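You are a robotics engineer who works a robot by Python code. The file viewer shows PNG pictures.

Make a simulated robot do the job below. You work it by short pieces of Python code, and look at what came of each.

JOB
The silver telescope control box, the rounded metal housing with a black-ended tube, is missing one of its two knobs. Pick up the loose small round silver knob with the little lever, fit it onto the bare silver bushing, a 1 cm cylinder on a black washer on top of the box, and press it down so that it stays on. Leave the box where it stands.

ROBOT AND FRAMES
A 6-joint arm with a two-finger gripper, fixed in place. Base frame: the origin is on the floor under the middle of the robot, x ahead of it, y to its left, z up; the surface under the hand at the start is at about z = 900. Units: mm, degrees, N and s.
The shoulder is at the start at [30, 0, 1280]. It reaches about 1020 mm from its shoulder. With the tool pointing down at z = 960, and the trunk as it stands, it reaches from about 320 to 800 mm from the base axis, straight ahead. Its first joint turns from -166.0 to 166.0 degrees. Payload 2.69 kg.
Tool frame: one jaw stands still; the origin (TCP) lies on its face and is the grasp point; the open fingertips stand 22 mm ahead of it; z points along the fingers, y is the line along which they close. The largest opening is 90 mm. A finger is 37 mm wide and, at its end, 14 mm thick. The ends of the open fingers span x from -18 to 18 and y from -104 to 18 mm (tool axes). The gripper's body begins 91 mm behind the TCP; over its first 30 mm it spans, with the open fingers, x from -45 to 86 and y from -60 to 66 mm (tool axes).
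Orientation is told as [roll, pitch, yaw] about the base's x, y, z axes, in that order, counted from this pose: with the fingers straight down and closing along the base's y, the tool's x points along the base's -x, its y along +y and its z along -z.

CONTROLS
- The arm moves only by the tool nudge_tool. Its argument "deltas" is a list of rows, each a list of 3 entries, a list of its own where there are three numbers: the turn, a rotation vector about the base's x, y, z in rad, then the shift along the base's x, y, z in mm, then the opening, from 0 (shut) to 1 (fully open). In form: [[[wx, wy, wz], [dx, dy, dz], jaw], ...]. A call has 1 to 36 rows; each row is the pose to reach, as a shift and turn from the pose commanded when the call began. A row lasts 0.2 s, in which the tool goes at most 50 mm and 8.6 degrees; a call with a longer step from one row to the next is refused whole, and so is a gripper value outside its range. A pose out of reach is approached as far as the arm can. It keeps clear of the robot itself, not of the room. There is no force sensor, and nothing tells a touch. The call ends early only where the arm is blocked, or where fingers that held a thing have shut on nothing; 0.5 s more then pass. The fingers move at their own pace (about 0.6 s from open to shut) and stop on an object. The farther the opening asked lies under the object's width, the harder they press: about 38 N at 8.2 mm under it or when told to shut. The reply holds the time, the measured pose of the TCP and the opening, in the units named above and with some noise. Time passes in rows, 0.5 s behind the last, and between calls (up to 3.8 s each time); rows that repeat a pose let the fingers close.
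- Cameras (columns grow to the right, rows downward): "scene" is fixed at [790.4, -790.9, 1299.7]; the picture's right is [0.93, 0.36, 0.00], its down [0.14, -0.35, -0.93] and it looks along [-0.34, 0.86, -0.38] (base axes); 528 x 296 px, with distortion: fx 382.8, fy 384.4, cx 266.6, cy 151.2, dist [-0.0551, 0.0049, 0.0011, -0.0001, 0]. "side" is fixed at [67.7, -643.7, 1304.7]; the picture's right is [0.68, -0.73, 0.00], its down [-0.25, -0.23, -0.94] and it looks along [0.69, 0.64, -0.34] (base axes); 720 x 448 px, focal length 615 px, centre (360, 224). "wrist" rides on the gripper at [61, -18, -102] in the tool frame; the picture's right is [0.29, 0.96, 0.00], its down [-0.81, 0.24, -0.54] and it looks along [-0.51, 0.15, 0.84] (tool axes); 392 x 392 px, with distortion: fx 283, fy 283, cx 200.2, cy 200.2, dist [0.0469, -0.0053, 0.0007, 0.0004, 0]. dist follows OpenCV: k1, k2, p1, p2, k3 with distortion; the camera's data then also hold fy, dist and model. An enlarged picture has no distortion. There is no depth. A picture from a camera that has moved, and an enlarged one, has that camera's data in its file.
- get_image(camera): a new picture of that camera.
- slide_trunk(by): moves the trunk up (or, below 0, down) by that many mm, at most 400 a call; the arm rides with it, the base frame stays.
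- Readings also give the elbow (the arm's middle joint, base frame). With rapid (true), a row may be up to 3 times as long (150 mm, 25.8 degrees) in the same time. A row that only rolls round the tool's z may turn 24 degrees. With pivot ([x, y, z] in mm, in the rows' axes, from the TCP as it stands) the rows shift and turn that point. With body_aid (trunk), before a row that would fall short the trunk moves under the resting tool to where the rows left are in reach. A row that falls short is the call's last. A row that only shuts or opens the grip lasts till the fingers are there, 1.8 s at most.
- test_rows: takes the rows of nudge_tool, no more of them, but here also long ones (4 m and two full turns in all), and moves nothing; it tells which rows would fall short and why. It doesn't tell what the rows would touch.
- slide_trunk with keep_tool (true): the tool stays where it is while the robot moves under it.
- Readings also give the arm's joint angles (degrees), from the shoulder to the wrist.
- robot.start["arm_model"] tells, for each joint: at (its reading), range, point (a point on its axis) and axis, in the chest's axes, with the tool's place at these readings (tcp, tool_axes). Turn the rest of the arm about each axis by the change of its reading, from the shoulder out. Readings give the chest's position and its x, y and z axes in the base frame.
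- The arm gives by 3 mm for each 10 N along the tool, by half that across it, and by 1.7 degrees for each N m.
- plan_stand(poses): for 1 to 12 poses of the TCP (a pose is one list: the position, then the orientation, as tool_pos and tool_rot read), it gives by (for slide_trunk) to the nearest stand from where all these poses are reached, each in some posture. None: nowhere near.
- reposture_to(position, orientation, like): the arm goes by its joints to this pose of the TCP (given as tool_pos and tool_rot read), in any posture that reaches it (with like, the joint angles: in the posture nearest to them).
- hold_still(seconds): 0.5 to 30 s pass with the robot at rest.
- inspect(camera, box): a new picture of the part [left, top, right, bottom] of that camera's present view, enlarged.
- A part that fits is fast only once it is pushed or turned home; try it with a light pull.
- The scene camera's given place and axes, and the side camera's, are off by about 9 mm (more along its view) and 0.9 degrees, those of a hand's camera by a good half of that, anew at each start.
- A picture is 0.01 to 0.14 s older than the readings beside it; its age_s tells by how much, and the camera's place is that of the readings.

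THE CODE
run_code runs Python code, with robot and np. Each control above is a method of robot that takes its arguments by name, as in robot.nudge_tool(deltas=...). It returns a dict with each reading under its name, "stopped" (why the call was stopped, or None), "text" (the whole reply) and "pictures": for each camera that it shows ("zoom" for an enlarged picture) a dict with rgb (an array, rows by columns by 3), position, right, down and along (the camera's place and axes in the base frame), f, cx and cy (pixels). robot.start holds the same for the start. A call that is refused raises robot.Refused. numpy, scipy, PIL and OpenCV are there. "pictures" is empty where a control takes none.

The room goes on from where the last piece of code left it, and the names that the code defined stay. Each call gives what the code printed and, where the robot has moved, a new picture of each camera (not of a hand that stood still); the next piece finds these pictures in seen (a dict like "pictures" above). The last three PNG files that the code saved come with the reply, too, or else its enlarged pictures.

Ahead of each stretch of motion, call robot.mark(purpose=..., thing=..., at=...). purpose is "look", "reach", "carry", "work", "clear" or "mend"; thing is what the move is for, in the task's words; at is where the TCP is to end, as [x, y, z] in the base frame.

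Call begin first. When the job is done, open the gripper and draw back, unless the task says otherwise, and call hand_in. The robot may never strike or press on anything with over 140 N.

Request:
begin()

```text
The code runs in /workdir/runs/start0.
t: 0.0
tool_pos: [500.9, -39.8, 1161.8]
tool_rot: [0.0, 0.1, 0.0]
opening: 90.1
joint angles: [4.8, 20.8, 0.0, 115.5, 0.0, 43.6, -4.8]
elbow: [211.5, -13.2, 1643.5]
trunk travel left (down, up): [-348.0, 192.0]
chest position: [2.6, -0.8, 1278.8]
chest axes: [[1.0, 0.0, -0.0027], [0.0, 1.0, 0.0002], [0.0027, -0.0002, 1.0]]
at 0 s; pictures: scene, wrist, side
```

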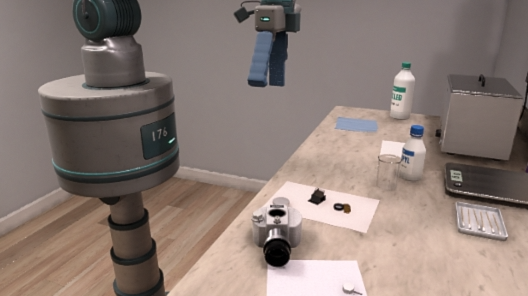

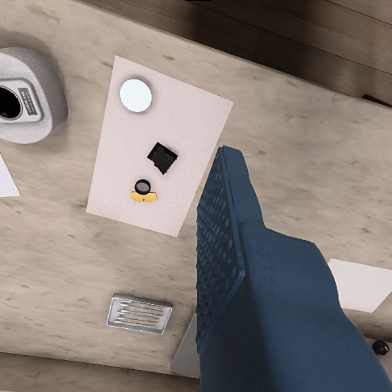

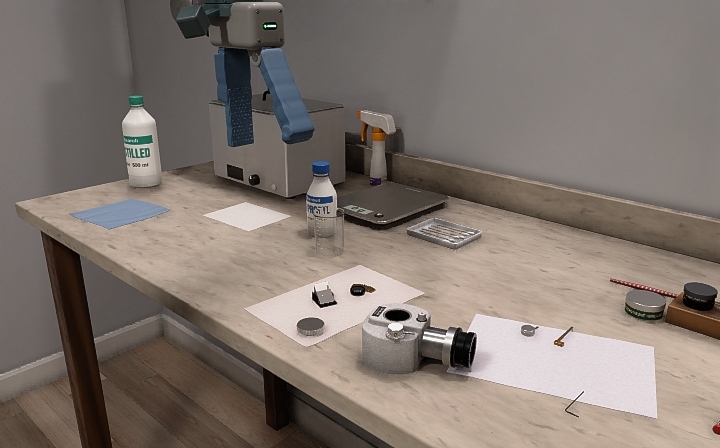

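```python
from PIL import Image
import cv2
print(robot.start.keys())
print(robot.start['arm_model'])
for k,v in robot.start['pictures'].items():
    print(k,{a:b for a,b in v.items() if a!='rgb'})
z1=robot.inspect(camera='side',box=[350,285,490,385])['pictures']['zoom']
z2=robot.inspect(camera='side',box=[495,305,585,365])['pictures']['zoom']
z3=robot.inspect(camera='scene',box=[230,185,330,275])['pictures']['zoom']
for z in (z1,z2,z3): print(z['rgb'].shape,{a:b for a,b in z.items() if a!='rgb'})
```

```text
dict_keys(['stopped', 'text', 't', 'tool_pos', 'tool_rot', 'opening', 'joint angles', 'elbow', 'trunk travel left (down, up)', 'chest position', 'chest axes', 'pictures', 'arm_model'])
{'at': [4.81, 20.83, 0.0, 115.51, 0.0, 43.57, -4.81], 'range': [[-164.0, 164.0], [-84.0, 118.0], [0.0, 0.0], [2.0, 147.0], [-164.0, 164.0], [-115.0, 115.0], [-172.0, 172.0]], 'point': [[27.0, 0.2, -172.4], [26.6, 0.3, 0.7], [69.4, -3.3, 114.6], [206.1, -14.8, 366.3], [317.2, -24.2, 307.2], [492.9, -39.0, 123.5], [493.2, -39.0, 53.5]], 'axis': [[0.0027, -0.0002, -1.0], [0.0839, 0.9965, 0.0], [0.0, 0.0, 0.0], [0.0839, 0.9965, 0.0], [0.6899, -0.0581, -0.7216], [0.0839, 0.9965, 0.0], [0.0043, -0.0003, -1.0]], 'slides': [False, False, False, False, False, False, False], 'tcp': [493.9, -39.0, -114.5], 'tool_axes': [[-1.0, 0.0, -0.0043], [0.0, 1.0, -0.0003], [0.0043, -0.0003, -1.0]]}
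scene {'position': array([ 790.4, -790.9, 1299.7]), 'right': array([0.9314, 0.364 , 0.    ]), 'down': array([ 0.1369, -0.3503, -0.9266]), 'along': array([-0.3373,  0.863 , -0.3761]), 'f': 382.8, 'cx': 266.6, 'cy': 151.2, 'fy': 384.4, 'dist': array([-0.0551,  0.0049,  0.0011, -0.0001,  0.    ]), 'model': 'radial', 'age_s': 0.045}
wrist {'position': array([ 440.4,  -58.4, 1263.6]), 'right': array([-0.2879,  0.9577,  0.0018]), 'down': array([0.8097, 0.2425, 0.5344]), 'along': array([ 0.5114,  0.1553, -0.8452]), 'f': 283.0, 'cx': 200.2, 'cy': 200.2, 'fy': 283.0, 'dist': array([ 0.0469, -0.0053,  0.0007,  0.0004,  0.    ]), 'model': 'radial', 'age_s': 0.021}
side {'position': array([  67.7, -643.7, 1304.7]), 'right': array([ 0.6823, -0.7311,  0.    ]), 'down': array([-0.2479, -0.2314, -0.9407]), 'along': array([ 0.6877,  0.6419, -0.3391]), 'f': 615.4, 'cx': 360.0, 'cy': 224.0, 'age_s': 0.035}
(448, 720, 3) {'position': array([  67.7, -643.7, 1304.7]), 'right': array([ 0.6823, -0.7311,  0.    ]), 'down': array([-0.2479, -0.2314, -0.9407]), 'along': array([ 0.6877,  0.6419, -0.3391]), 'f': 2757.1, 'cx': 91.2, 'cy': -273.3, 'age_s': 0.035}
(448, 720, 3) {'position': array([  67.7, -643.7, 1304.7]), 'right': array([ 0.6823, -0.7311,  0.    ]), 'down': array([-0.2479, -0.2314, -0.9407]), 'along': array([ 0.6877,  0.6419, -0.3391]), 'f': 4595.2, 'cx': -984.0, 'cy': -604.8, 'age_s': 0.035}
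(296, 528, 3) {'position': array([ 790.4, -790.9, 1299.7]), 'right': array([0.9314, 0.364 , 0.    ]), 'down': array([ 0.1369, -0.3503, -0.9266]), 'along': array([-0.3373,  0.863 , -0.3761]), 'f': 1253.7, 'cx': 219.6, 'cy': -110.2, 'age_s': 0.045}
at 0 s; pictures: 002_zoom.png, 003_zoom.png, 004_zoom.png
```

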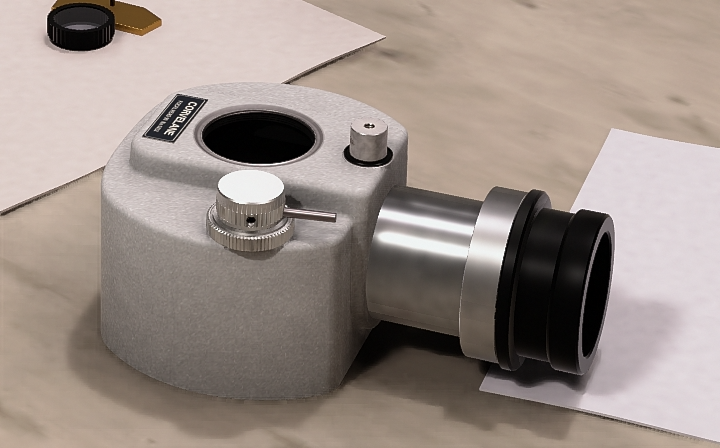

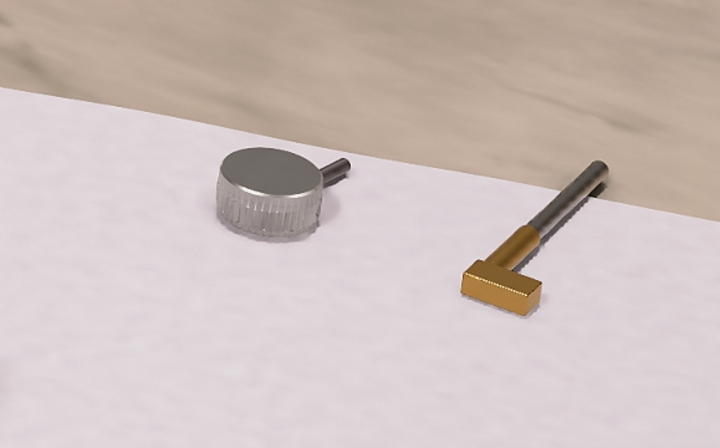

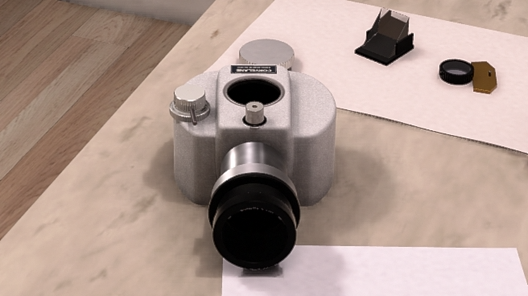

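```python
def zoom(cam,box):
    return robot.inspect(camera=cam,box=box)['pictures']['zoom']
def ray(c,u,v):
    fy=c.get('fy',c['f'])
    if 'dist' in c and c['dist'] is not None:
        K=np.array([[c['f'],0,c['cx']],[0,fy,c['cy']],[0,0,1.]])
        x,y=cv2.undistortPoints(np.array([[[u,v]]],float),K,np.array(c['dist'],float))[0,0]
    else:
        x,y=(u-c['cx'])/c['f'],(v-c['cy'])/fy
    d=c['along']+x*c['right']+y*c['down']
    return np.array(c['position'],float),d/np.linalg.norm(d)
def onz(c,u,v,z):
    o,d=ray(c,u,v); return o+d*(z-o[2])/d[2]
def tri(rs):
    A=np.zeros((3,3));b=np.zeros(3)
    for o,d in rs:
        M=np.eye(3)-np.outer(d,d);A+=M;b+=M@o
    p=np.linalg.solve(A,b)
    return p,[float(np.linalg.norm(np.cross(p-o,d))) for o,d in rs]
def proj(c,p):
    q=np.array(p,float)-c['position']; x=q@c['right']/(q@c['along']); y=q@c['down']/(q@c['along'])
    if 'dist' in c and c['dist'] is not None:
        k1,k2,p1,p2,k3=c['dist']; r2=x*x+y*y; s=1+k1*r2+k2*r2*r2+k3*r2**3
        x,y=x*s+2*p1*x*y+p2*(r2+2*x*x), y*s+p1*(r2+2*y*y)+2*p2*x*y
    return np.array([c['cx']+c['f']*x,c['cy']+c.get('fy',c['f'])*y])
np.set_printoptions(precision=2,suppress=True)
z4=zoom('scene',[325,266,385,296])
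z5=zoom('scene',[245,195,305,229])
z6=zoom('side',[385,300,465,350])
for z in (z4,z5,z6): print(z['rgb'].shape,z['f'],z['cx'],z['cy'])
```

```text
(296, 528, 3) 3303.7 -506.7 -977.4
(296, 528, 3) 3337.8 190.4 -380.6
(448, 720, 3) 5514.3 -222.4 -681.0
at 0 s; pictures: 005_zoom.png, 006_zoom.png, 007_zoom.png
```

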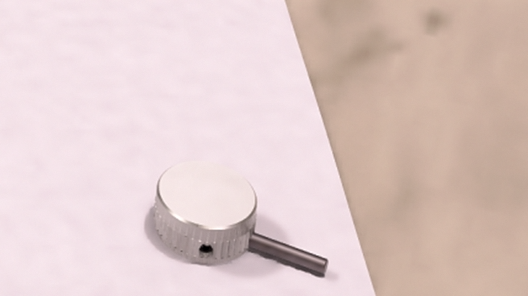

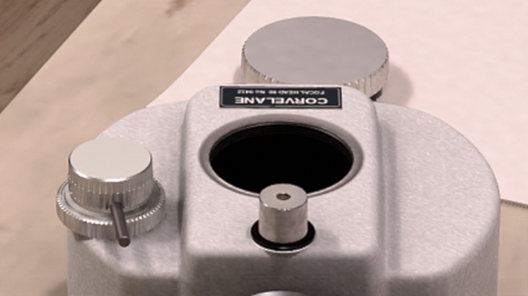

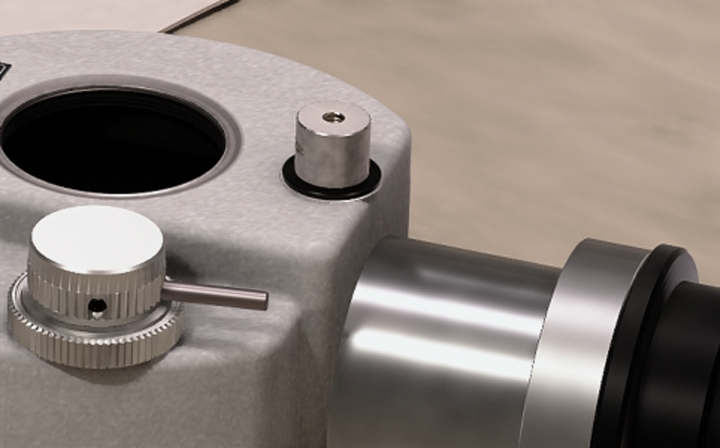

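```python
bt=tri([ray(z5,283.5,196.5),ray(z6,333.5,117.5)]);print('bush top',bt)
kt=tri([ray(z4,207,194),ray(z2,270.5,171)]);print('knob top',kt)
ot=tri([ray(z5,110,160),ray(z6,97,238)]);print('other knob top',ot)
le=tri([ray(z4,326,267),ray(z2,347,165)]);print('lever end',le)
ole=tri([ray(z5,124,241),ray(z6,268,301)]);print('other lever end',ole)
bb=tri([ray(z5,283,233),ray(z6,331.5,176)]);print('washer',bb)
hole=tri([ray(z5,282,157),ray(z6,113,138)]);print('hole',hole)
def size(c,p,px): return px*((p-c['position'])@c['along'])/c['f']
print('bush d',size(z5,bt[0],49),size(z6,bt[0],75))
print('knob d',size(z4,kt[0],101),size(z2,kt[0],104))
print('oknob d',size(z5,ot[0],84),size(z6,ot[0],136))
S=robot.start['pictures']
# paper corners, 3 cameras
for n,a,b,c in [('p1',(287,181),(245,308),(234,102)),('p2',(380,200),(359,265),(178,237)),('p3',(366,231),(424,293),(86,212))]:
    print(n,tri([ray(S['scene'],*a),ray(S['side'],*b)]),onz(S['wrist'],*c,900),onz(S['scene'],*a,900),onz(S['side'],*b,900))
z7=zoom('side',[195,20,335,160]);z8=zoom('scene',[225,20,315,95]);z9=zoom('wrist',[150,120,290,260])
```

```text
bush top (array([ 600.66, -250.62,  948.87]), [4.837308397390728, 4.837308397390685])
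knob top (array([ 740.73, -319.87,  898.77]), [3.9052769100158704, 3.9052769100159916])
other knob top (array([ 560.32, -243.2 ,  944.19]), [4.921168438083364, 4.92116843808337])
lever end (array([ 762.09, -323.84,  892.95]), [3.6832010289456423, 3.6832010289455974])
other lever end (array([ 571.35, -262.85,  938.52]), [4.40051824126489, 4.400518241264831])
washer (array([ 600.62, -250.64,  940.24]), [4.6689376413704355, 4.668937641370094])
hole (array([ 589.89, -221.41,  939.17]), [4.95041832910804, 4.950418329107867])
bush d 9.721410991128055 10.057822747867196
knob d 17.549461594991666 18.294931268712112
oknob d 17.213047528864212 17.710624839817047
p1 (array([531.77,  12.47, 886.3 ]), [6.564812752998587, 6.564812752998711]) [510.27   7.05 900.  ] [543.21 -27.77 900.  ] [523.35   2.9  900.  ]
p2 (array([755.03,  -2.43, 886.53]), [6.516490695666259, 6.516490695666245]) [739.88  -6.04 900.  ] [756.13 -41.47 900.  ] [742.66 -11.46 900.  ]
p3 (array([ 743.32, -146.53,  890.  ]), [4.1644787412202176, 4.1644787412202176]) [ 731.77 -154.81  900.  ] [ 744.43 -169.73  900.  ] [ 733.01 -152.2   900.  ]
at 0 s; pictures: 008_zoom.png, 009_zoom.png, 010_zoom.png
```

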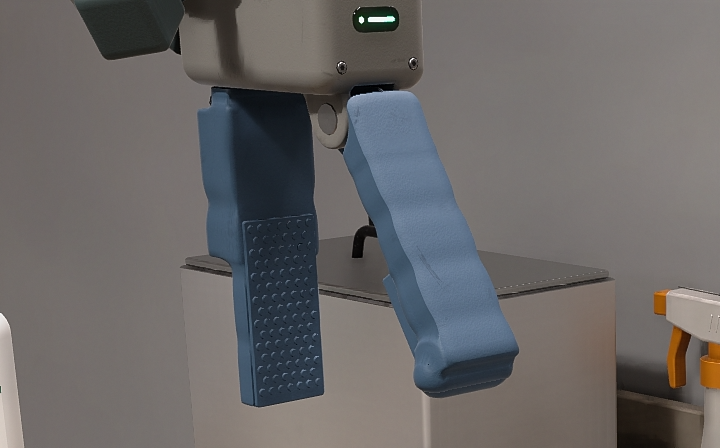

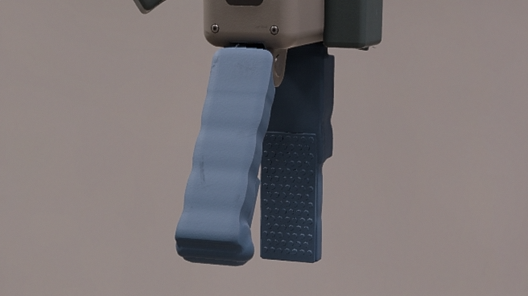

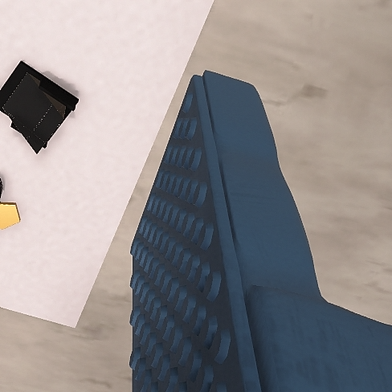

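```python
import time
for i in range(3):
    r=robot.get_image(camera='wrist'); print(r['text'], r['pictures']['wrist']['position'], r['pictures']['wrist']['along']*100)
print(robot.plan_stand(poses=[[741,-311,910,0,0,-5],[741,-311,990,0,0,-5],[598,-242,960,0,0,22],[598,-242,1060,0,0,22]])['text'])
print(robot.test_rows(deltas=[[[0,0,0],[240,-271,-170],0.4],[[0,0,0],[240,-271,-252],0.4]])['text'])
t=time.time(); z=zoom('wrist',[0,0,98,98]); print(time.time()-t,{a:b for a,b in z.items() if a!='rgb'})
```

```text
taken [ 440.4  -58.4 1263.6] [ 51.14  15.53 -84.52]
taken [ 440.4  -58.4 1263.6] [ 51.14  15.53 -84.52]
taken [ 440.4  -58.4 1263.6] [ 51.14  15.53 -84.52]
by: None
every row is in reach
0.3412911891937256 {'position': array([ 440.4,  -58.4, 1263.6]), 'right': array([-0.29,  0.96,  0.  ]), 'down': array([0.81, 0.24, 0.53]), 'along': array([ 0.51,  0.16, -0.85]), 'f': 1160.7, 'cx': 801.1, 'cy': 801.4, 'age_s': 0.021}
at 0 s; pictures: scene, wrist, side, 016_zoom.png
```

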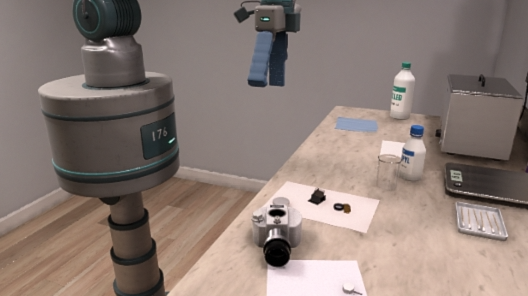

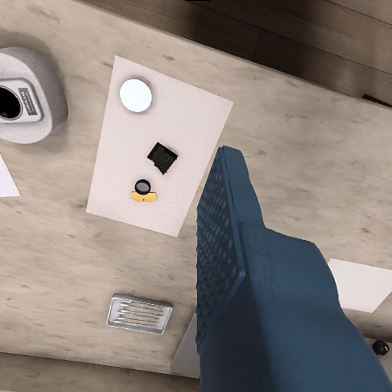

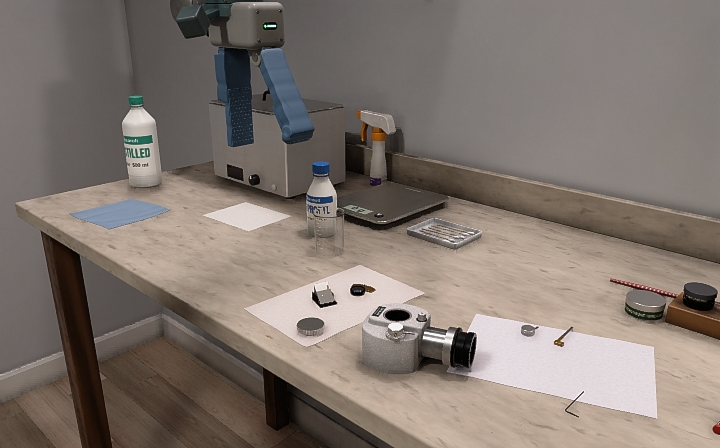

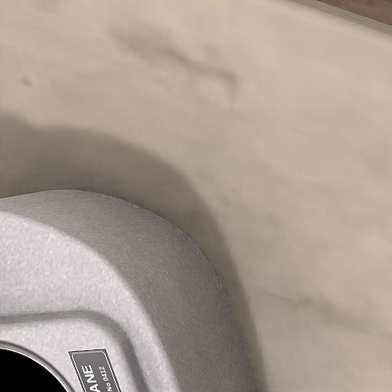

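```python
for p in [[741,-311,910,0,0,-5],[741,-311,990,0,0,-5],[598,-242,960,0,0,22],[598,-242,1060,0,0,22]]:
    print(p,robot.plan_stand(poses=[p])['text'])
for d in [[240,-271,-170],[245,-275,-252],[250,-280,-260],[260,-285,-260]]:
    print(d,robot.test_rows(deltas=[[[0,0,0],d,0.4]])['text'])
def mosaic(cam,box=None,s=4):
    base=S[cam]; H,W=base['rgb'].shape[:2]
    if box is None: box=[0,0,W,H]
    l,t,r,b=box; tw,th=W/s,H/s
    nx=max(1,int(np.ceil((r-l-tw)/(tw*0.88)))+1); ny=max(1,int(np.ceil((b-t-th)/(th*0.88)))+1)
    F=base['f']*s; cx=(base['cx']-l)*s; cy=(base['cy']-t)*s
    ow,oh=int((r-l)*s),int((b-t)*s)
    acc=np.zeros((oh,ow,3),np.float32); wt=np.zeros((oh,ow),np.float32)
    w0=np.outer(np.minimum(np.arange(H),np.arange(H)[::-1])+.01,np.minimum(np.arange(W),np.arange(W)[::-1])+.01).astype(np.float32)
    for x in np.linspace(l,max(l,r-tw),nx):
        for y in np.linspace(t,max(t,b-th),ny):
            x=min(x,W-tw);y=min(y,H-th)
            z=zoom(cam,[float(x),float(y),float(x+tw),float(y+th)])
            k=F/z['f']; M=np.array([[k,0,(cx-.5)-k*(z['cx']-.5)],[0,k,(cy-.5)-k*(z['cy']-.5)]])
            w=cv2.warpAffine(w0,M,(ow,oh))
            acc+=cv2.warpAffine(z['rgb'].astype(np.float32),M,(ow,oh),flags=cv2.INTER_CUBIC,borderMode=cv2.BORDER_REPLICATE)*w[...,None]; wt+=w
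    rgb=np.clip(acc/np.maximum(wt,1e-6)[...,None],0,255).astype(np.uint8)
    return dict(rgb=rgb,position=z['position'],right=z['right'],down=z['down'],along=z['along'],f=F,cx=cx-.5,cy=cy-.5,cam=cam)
M={}
M['w0']=mosaic('wrist');M['sc0']=mosaic('scene');M['si0']=mosaic('side')
for k in ('w0','sc0','si0'): Image.fromarray(M[k]['rgb']).save(k+'.png')
```

```text
[741, -311, 910, 0, 0, -5] by: None
[741, -311, 990, 0, 0, -5] by: None
[598, -242, 960, 0, 0, 22] by: 0.0
[598, -242, 1060, 0, 0, 22] by: 0.0
[240, -271, -170] every row is in reach
[245, -275, -252] would fall short: row 1 (row 1: the arm is stretched; short by 9.0 mm and 0.0 degrees; the last pose is in reach with the trunk moved by -50.0 mm; with body_aid the robot looks for a place from which the rows are in reach)
[250, -280, -260] would fall short: row 1 (row 1: the arm is stretched; short by 17.0 mm and 0.0 degrees; no clear posture reaches the last pose from here; it does with the tool turned by [0.0, -30.0, 0.0] degrees about the base axes; with body_aid the robot looks for a place from which the rows are in reach)
[260, -285, -260] would fall short: row 1 (row 1: the arm is stretched; short by 30.0 mm and 0.0 degrees; no clear posture reaches the last pose from here; it does with the tool turned by [0.0, -30.0, 0.0] degrees about the base axes; with body_aid the robot looks for a place from which the rows are in reach)
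at 0 s; pictures: scene, wrist, side, w0.png
```

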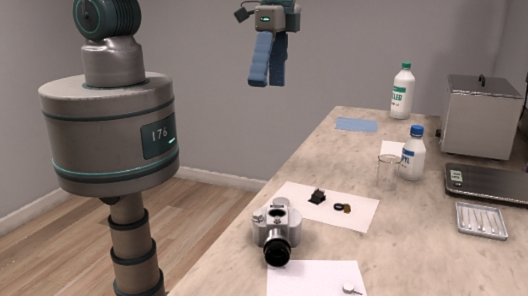

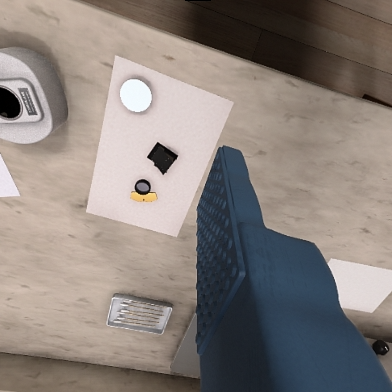

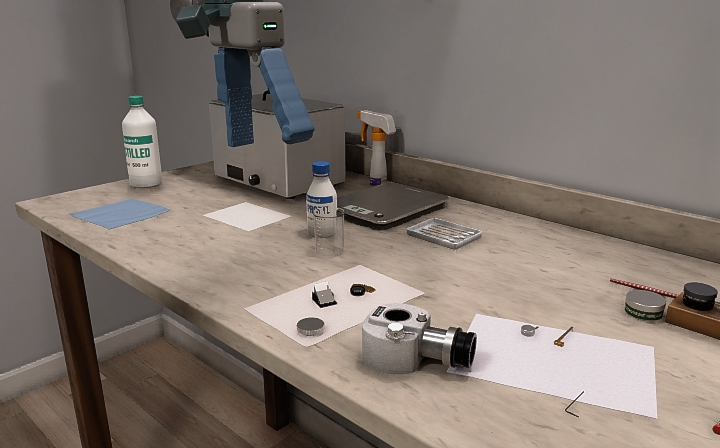

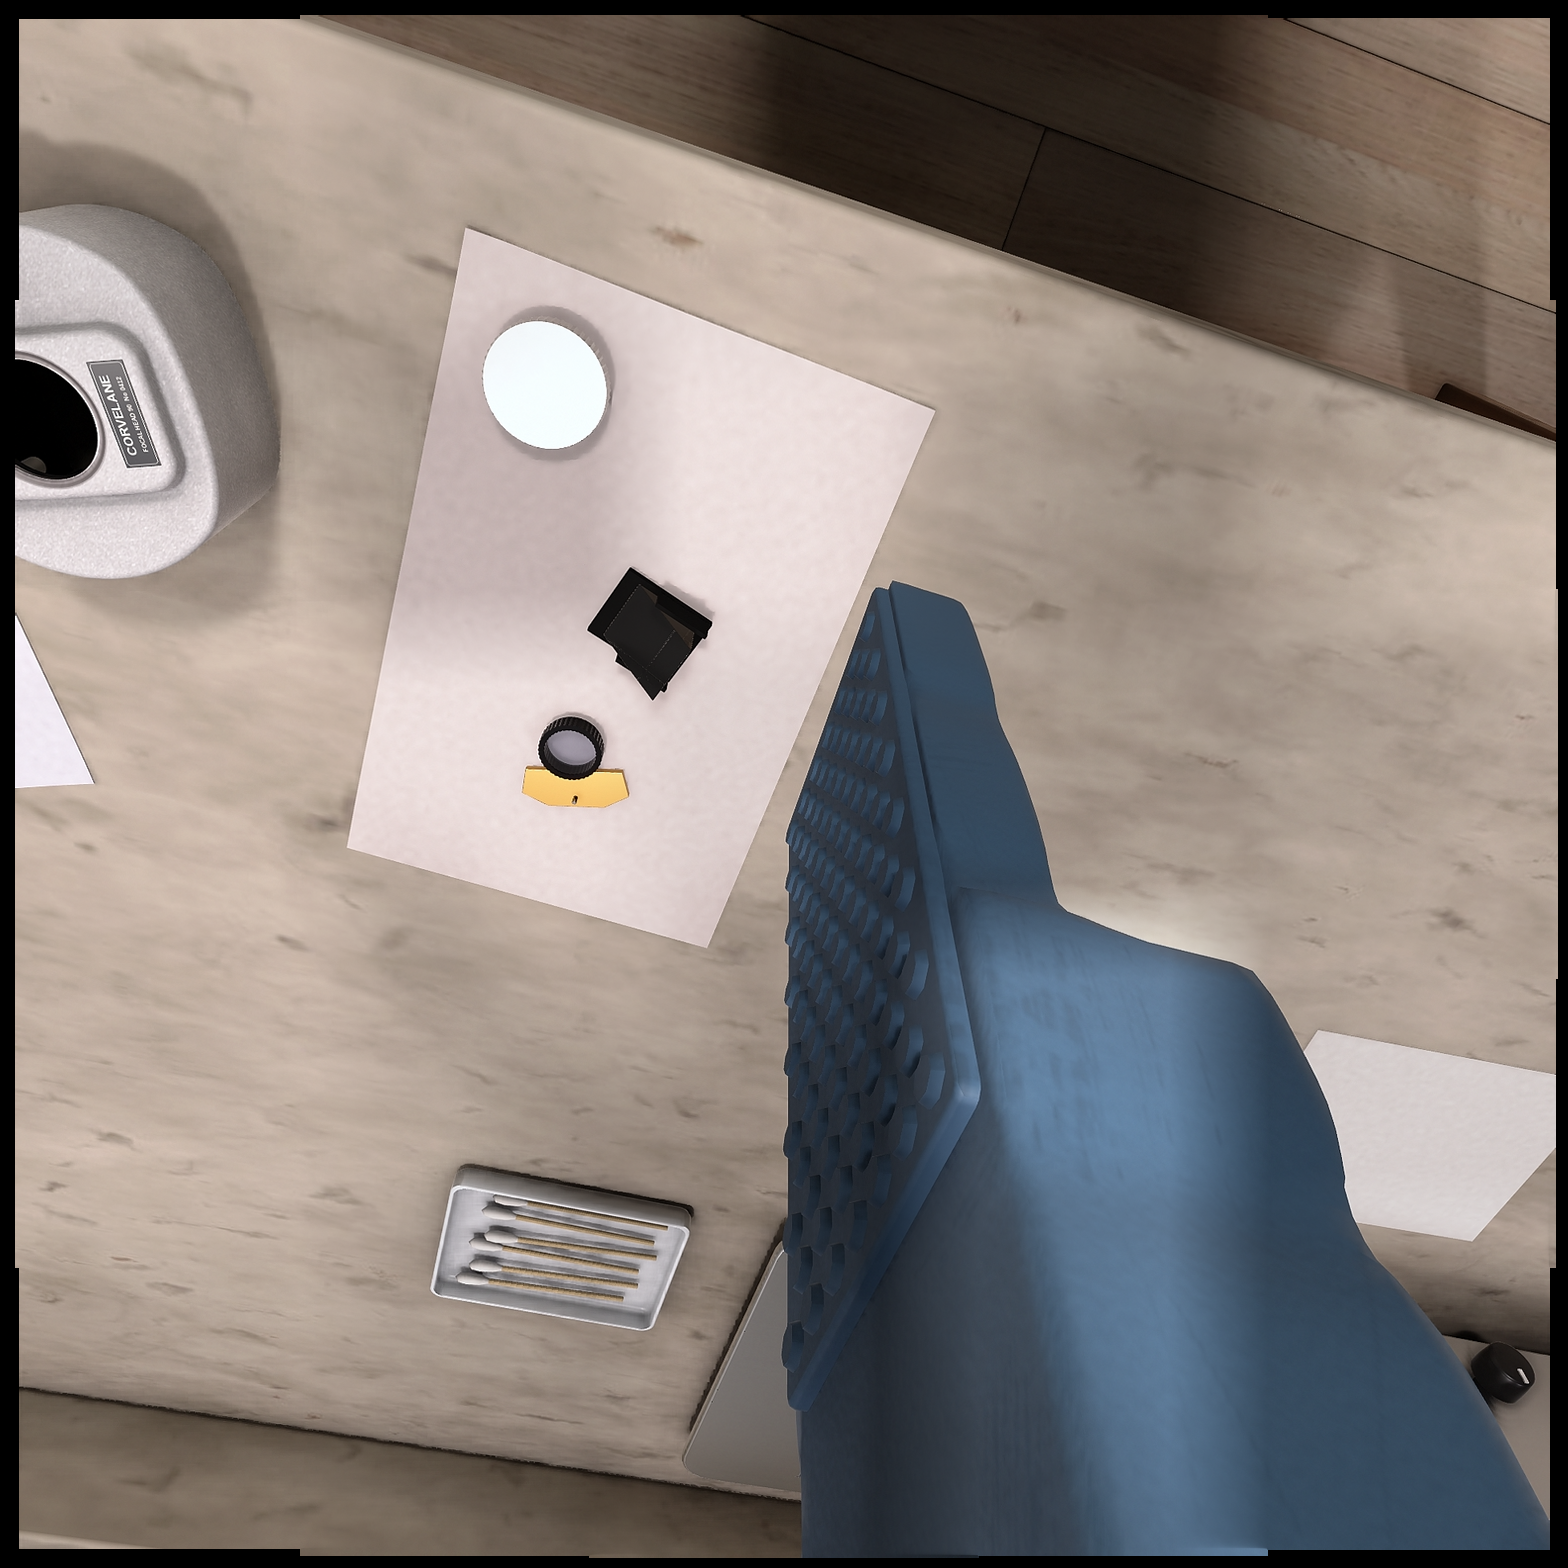

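View /workdir/runs/start0/sc0.png

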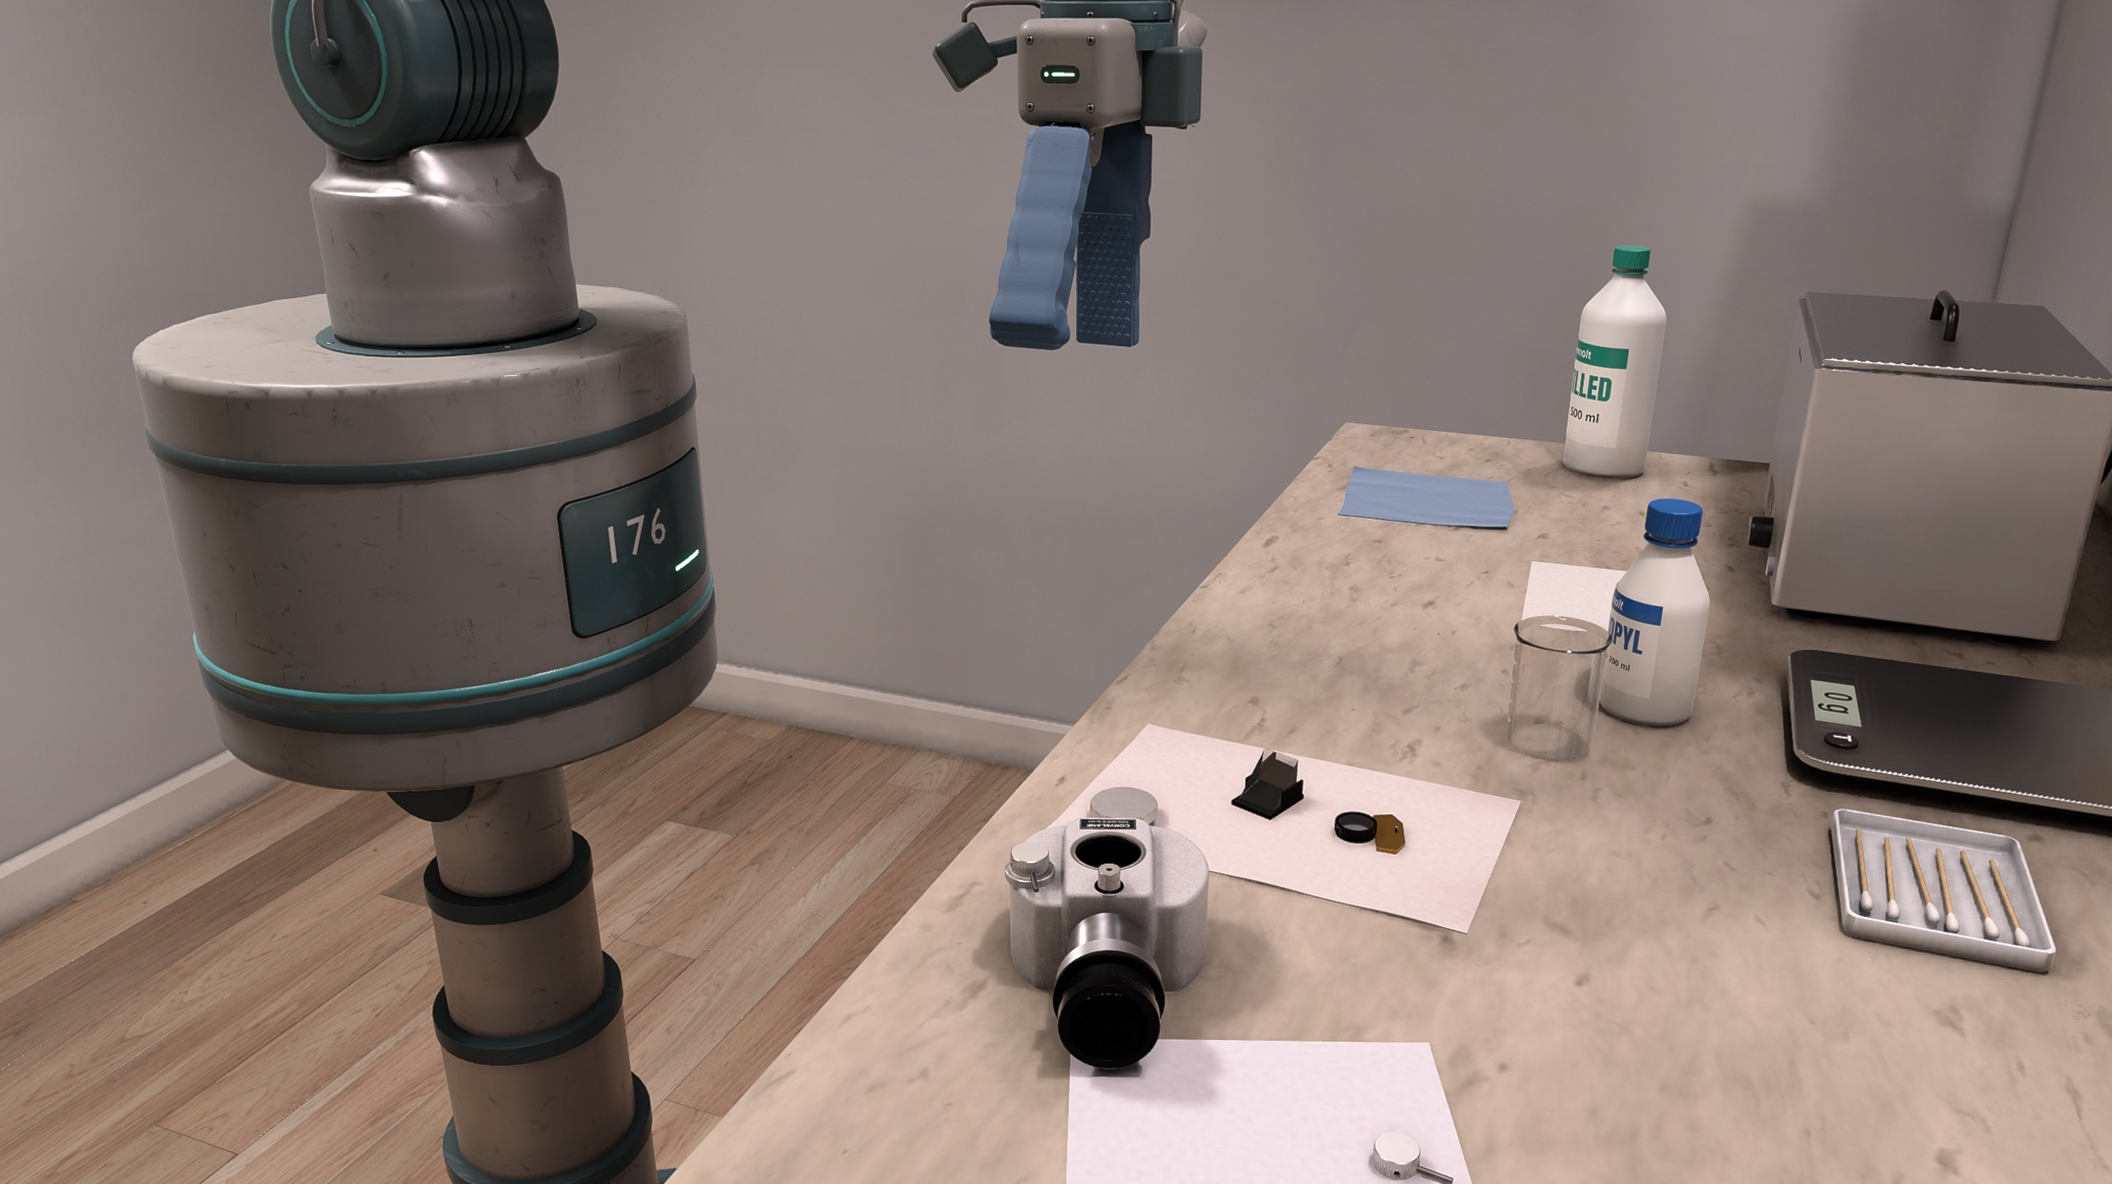

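View /workdir/runs/start0/si0.png

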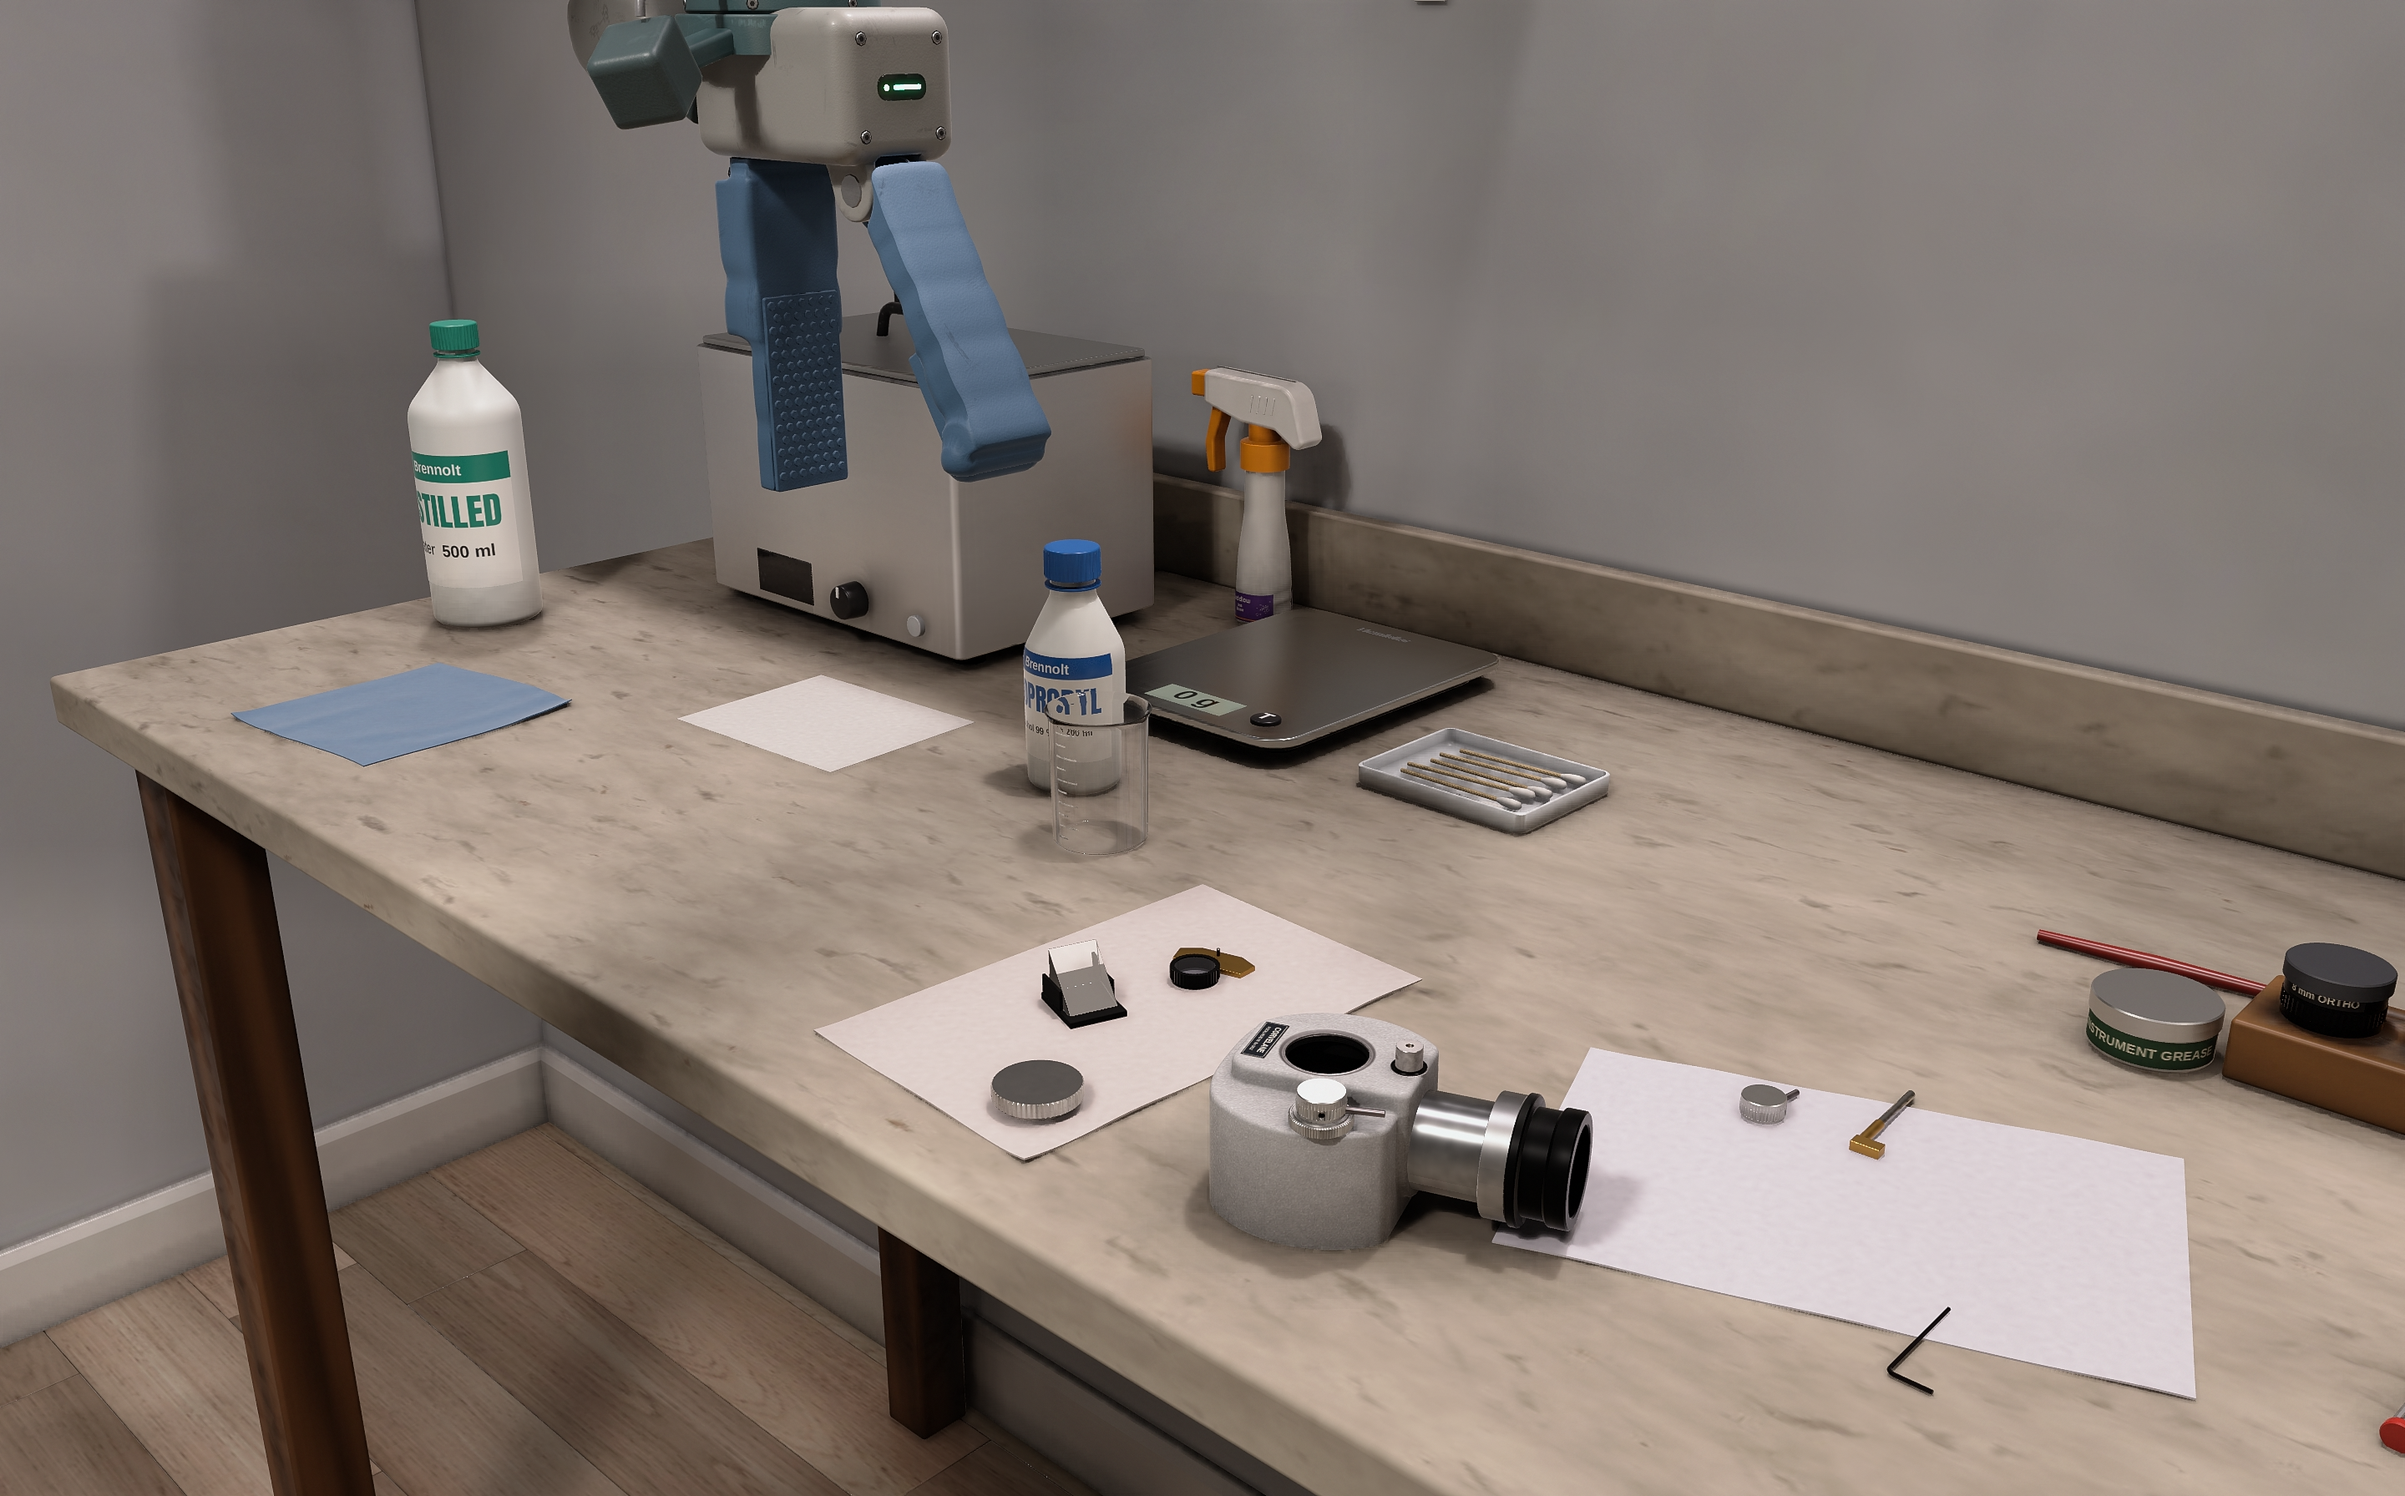

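```python
from scipy.spatial.transform import Rotation as Rot
from scipy.optimize import least_squares
from scipy import ndimage as ndi
k=2880/2430
OBS={}
def add(img,name,u,v,sub=False,sig=1.0):
    if sub:
        g=cv2.cvtColor(M[img]['rgb'],cv2.COLOR_RGB2GRAY)
        p=cv2.cornerSubPix(g,np.array([[[u,v]]],np.float32),(9,9),(1,1),(3,50,0.01))[0,0]
        if np.hypot(p[0]-u,p[1]-v)<4: u,v=float(p[0]),float(p[1])
    OBS[(img,name)]=(u,v,sig)
for n,p in dict(A1=(936,409),A2=(708,947),A3=(347,848),A4=(466,228),B1=(94,783),C1=(1318,1031),C2=(1473,1241)).items(): add('w0',n,*p,sub=True)
for n,p in dict(A1=(1148,724),A2=(1521,801),A3=(1467,932),B1=(1428,1043),C3=(1531,562)).items(): add('sc0',n,*p,sub=True)
for n,p in dict(A1=(822,1042),A2=(1215,894),A3=(1437,990),A4=(1033,1171),B1=(1607,1059),C1=(838,780),C2=(984,730),C3=(685,726),B2=(2206,1171),B3=(2218,1413),B4=(1507,1255)).items(): add('si0',n,p[0]*k,p[1]*k,sub=True)
for n,p in dict(t_s1=(1030,40),t_s2=(1090.5,41),t_s3=(1030,107),t_s4=(1090.5,108),t_led=(1046,74),t_tipn=(1077,342),t_tipf=(1133,346),L1=(1081,819),L2=(1136,819)).items(): add('sc0',n,*p)
for n,p in dict(t_s1=(869.5,38),t_s2=(947,37),t_s3=(875,138),t_s4=(950.5,134),t_led=(895.5,88.5),t_tipn=(784,496),t_tipf=(856,484),t_topn=(773,299),t_topf=(847,291),L1=(1252,1066),L2=(1281,1033)).items(): add('si0',n,p[0]*k,p[1]*k)
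for n,p in dict(t_tipn=(877,589),t_tipf=(788,832),t_topn=(960,1098),t_topf=(790,1405),L1=(122,360),L2=(161,464)).items(): add('w0',n,*p)
def conv(z,img,u,v):
    c=M[img]; return c['cx']+(u-(z['cx']-.5))*c['f']/z['f'], c['cy']+(v-(z['cy']-.5))*c['f']/z['f']
add('sc0','bush',*conv(z5,'sc0',283.5,196.5));add('si0','bush',*conv(z6,'si0',333.5,117.5))
add('sc0','knob',*conv(z4,'sc0',207,194));add('si0','knob',*conv(z2,'si0',270.5,171))
add('sc0','oknob',*conv(z5,'sc0',110,160));add('si0','oknob',*conv(z6,'si0',97,238))
def sheet(keys,fn='sheet.png',h=16,s=6,cols=7):
    T=[]
    for key in keys:
        u,v,_=OBS[key]; n=2*h*s
        A=np.array([[s,0,n/2-s*u],[0,s,n/2-s*v]])
        t=cv2.warpAffine(M[key[0]]['rgb'],A,(n,n),flags=cv2.INTER_CUBIC).astype(float)
        t=np.clip((t-t.min())*255/max(1,t.max()-t.min()),0,255).astype(np.uint8)
        c=n//2
        for a,b in (((c-14,c),(c-4,c)),((c+4,c),(c+14,c)),((c,c-14),(c,c-4)),((c,c+4),(c,c+14))): cv2.line(t,a,b,(255,0,0),1)
        cv2.putText(t,key[0]+' '+key[1],(2,12),0,0.45,(255,255,0),1);t[-1]=0;t[:,-1]=0
        T.append(t)
    while len(T)%cols: T.append(T[0]*0)
    Image.fromarray(np.vstack([np.hstack(T[i:i+cols]) for i in range(0,len(T),cols)])).save(fn)
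sheet(list(OBS),cols=8)
```

```text
at 0 s; pictures: sheet.png
```

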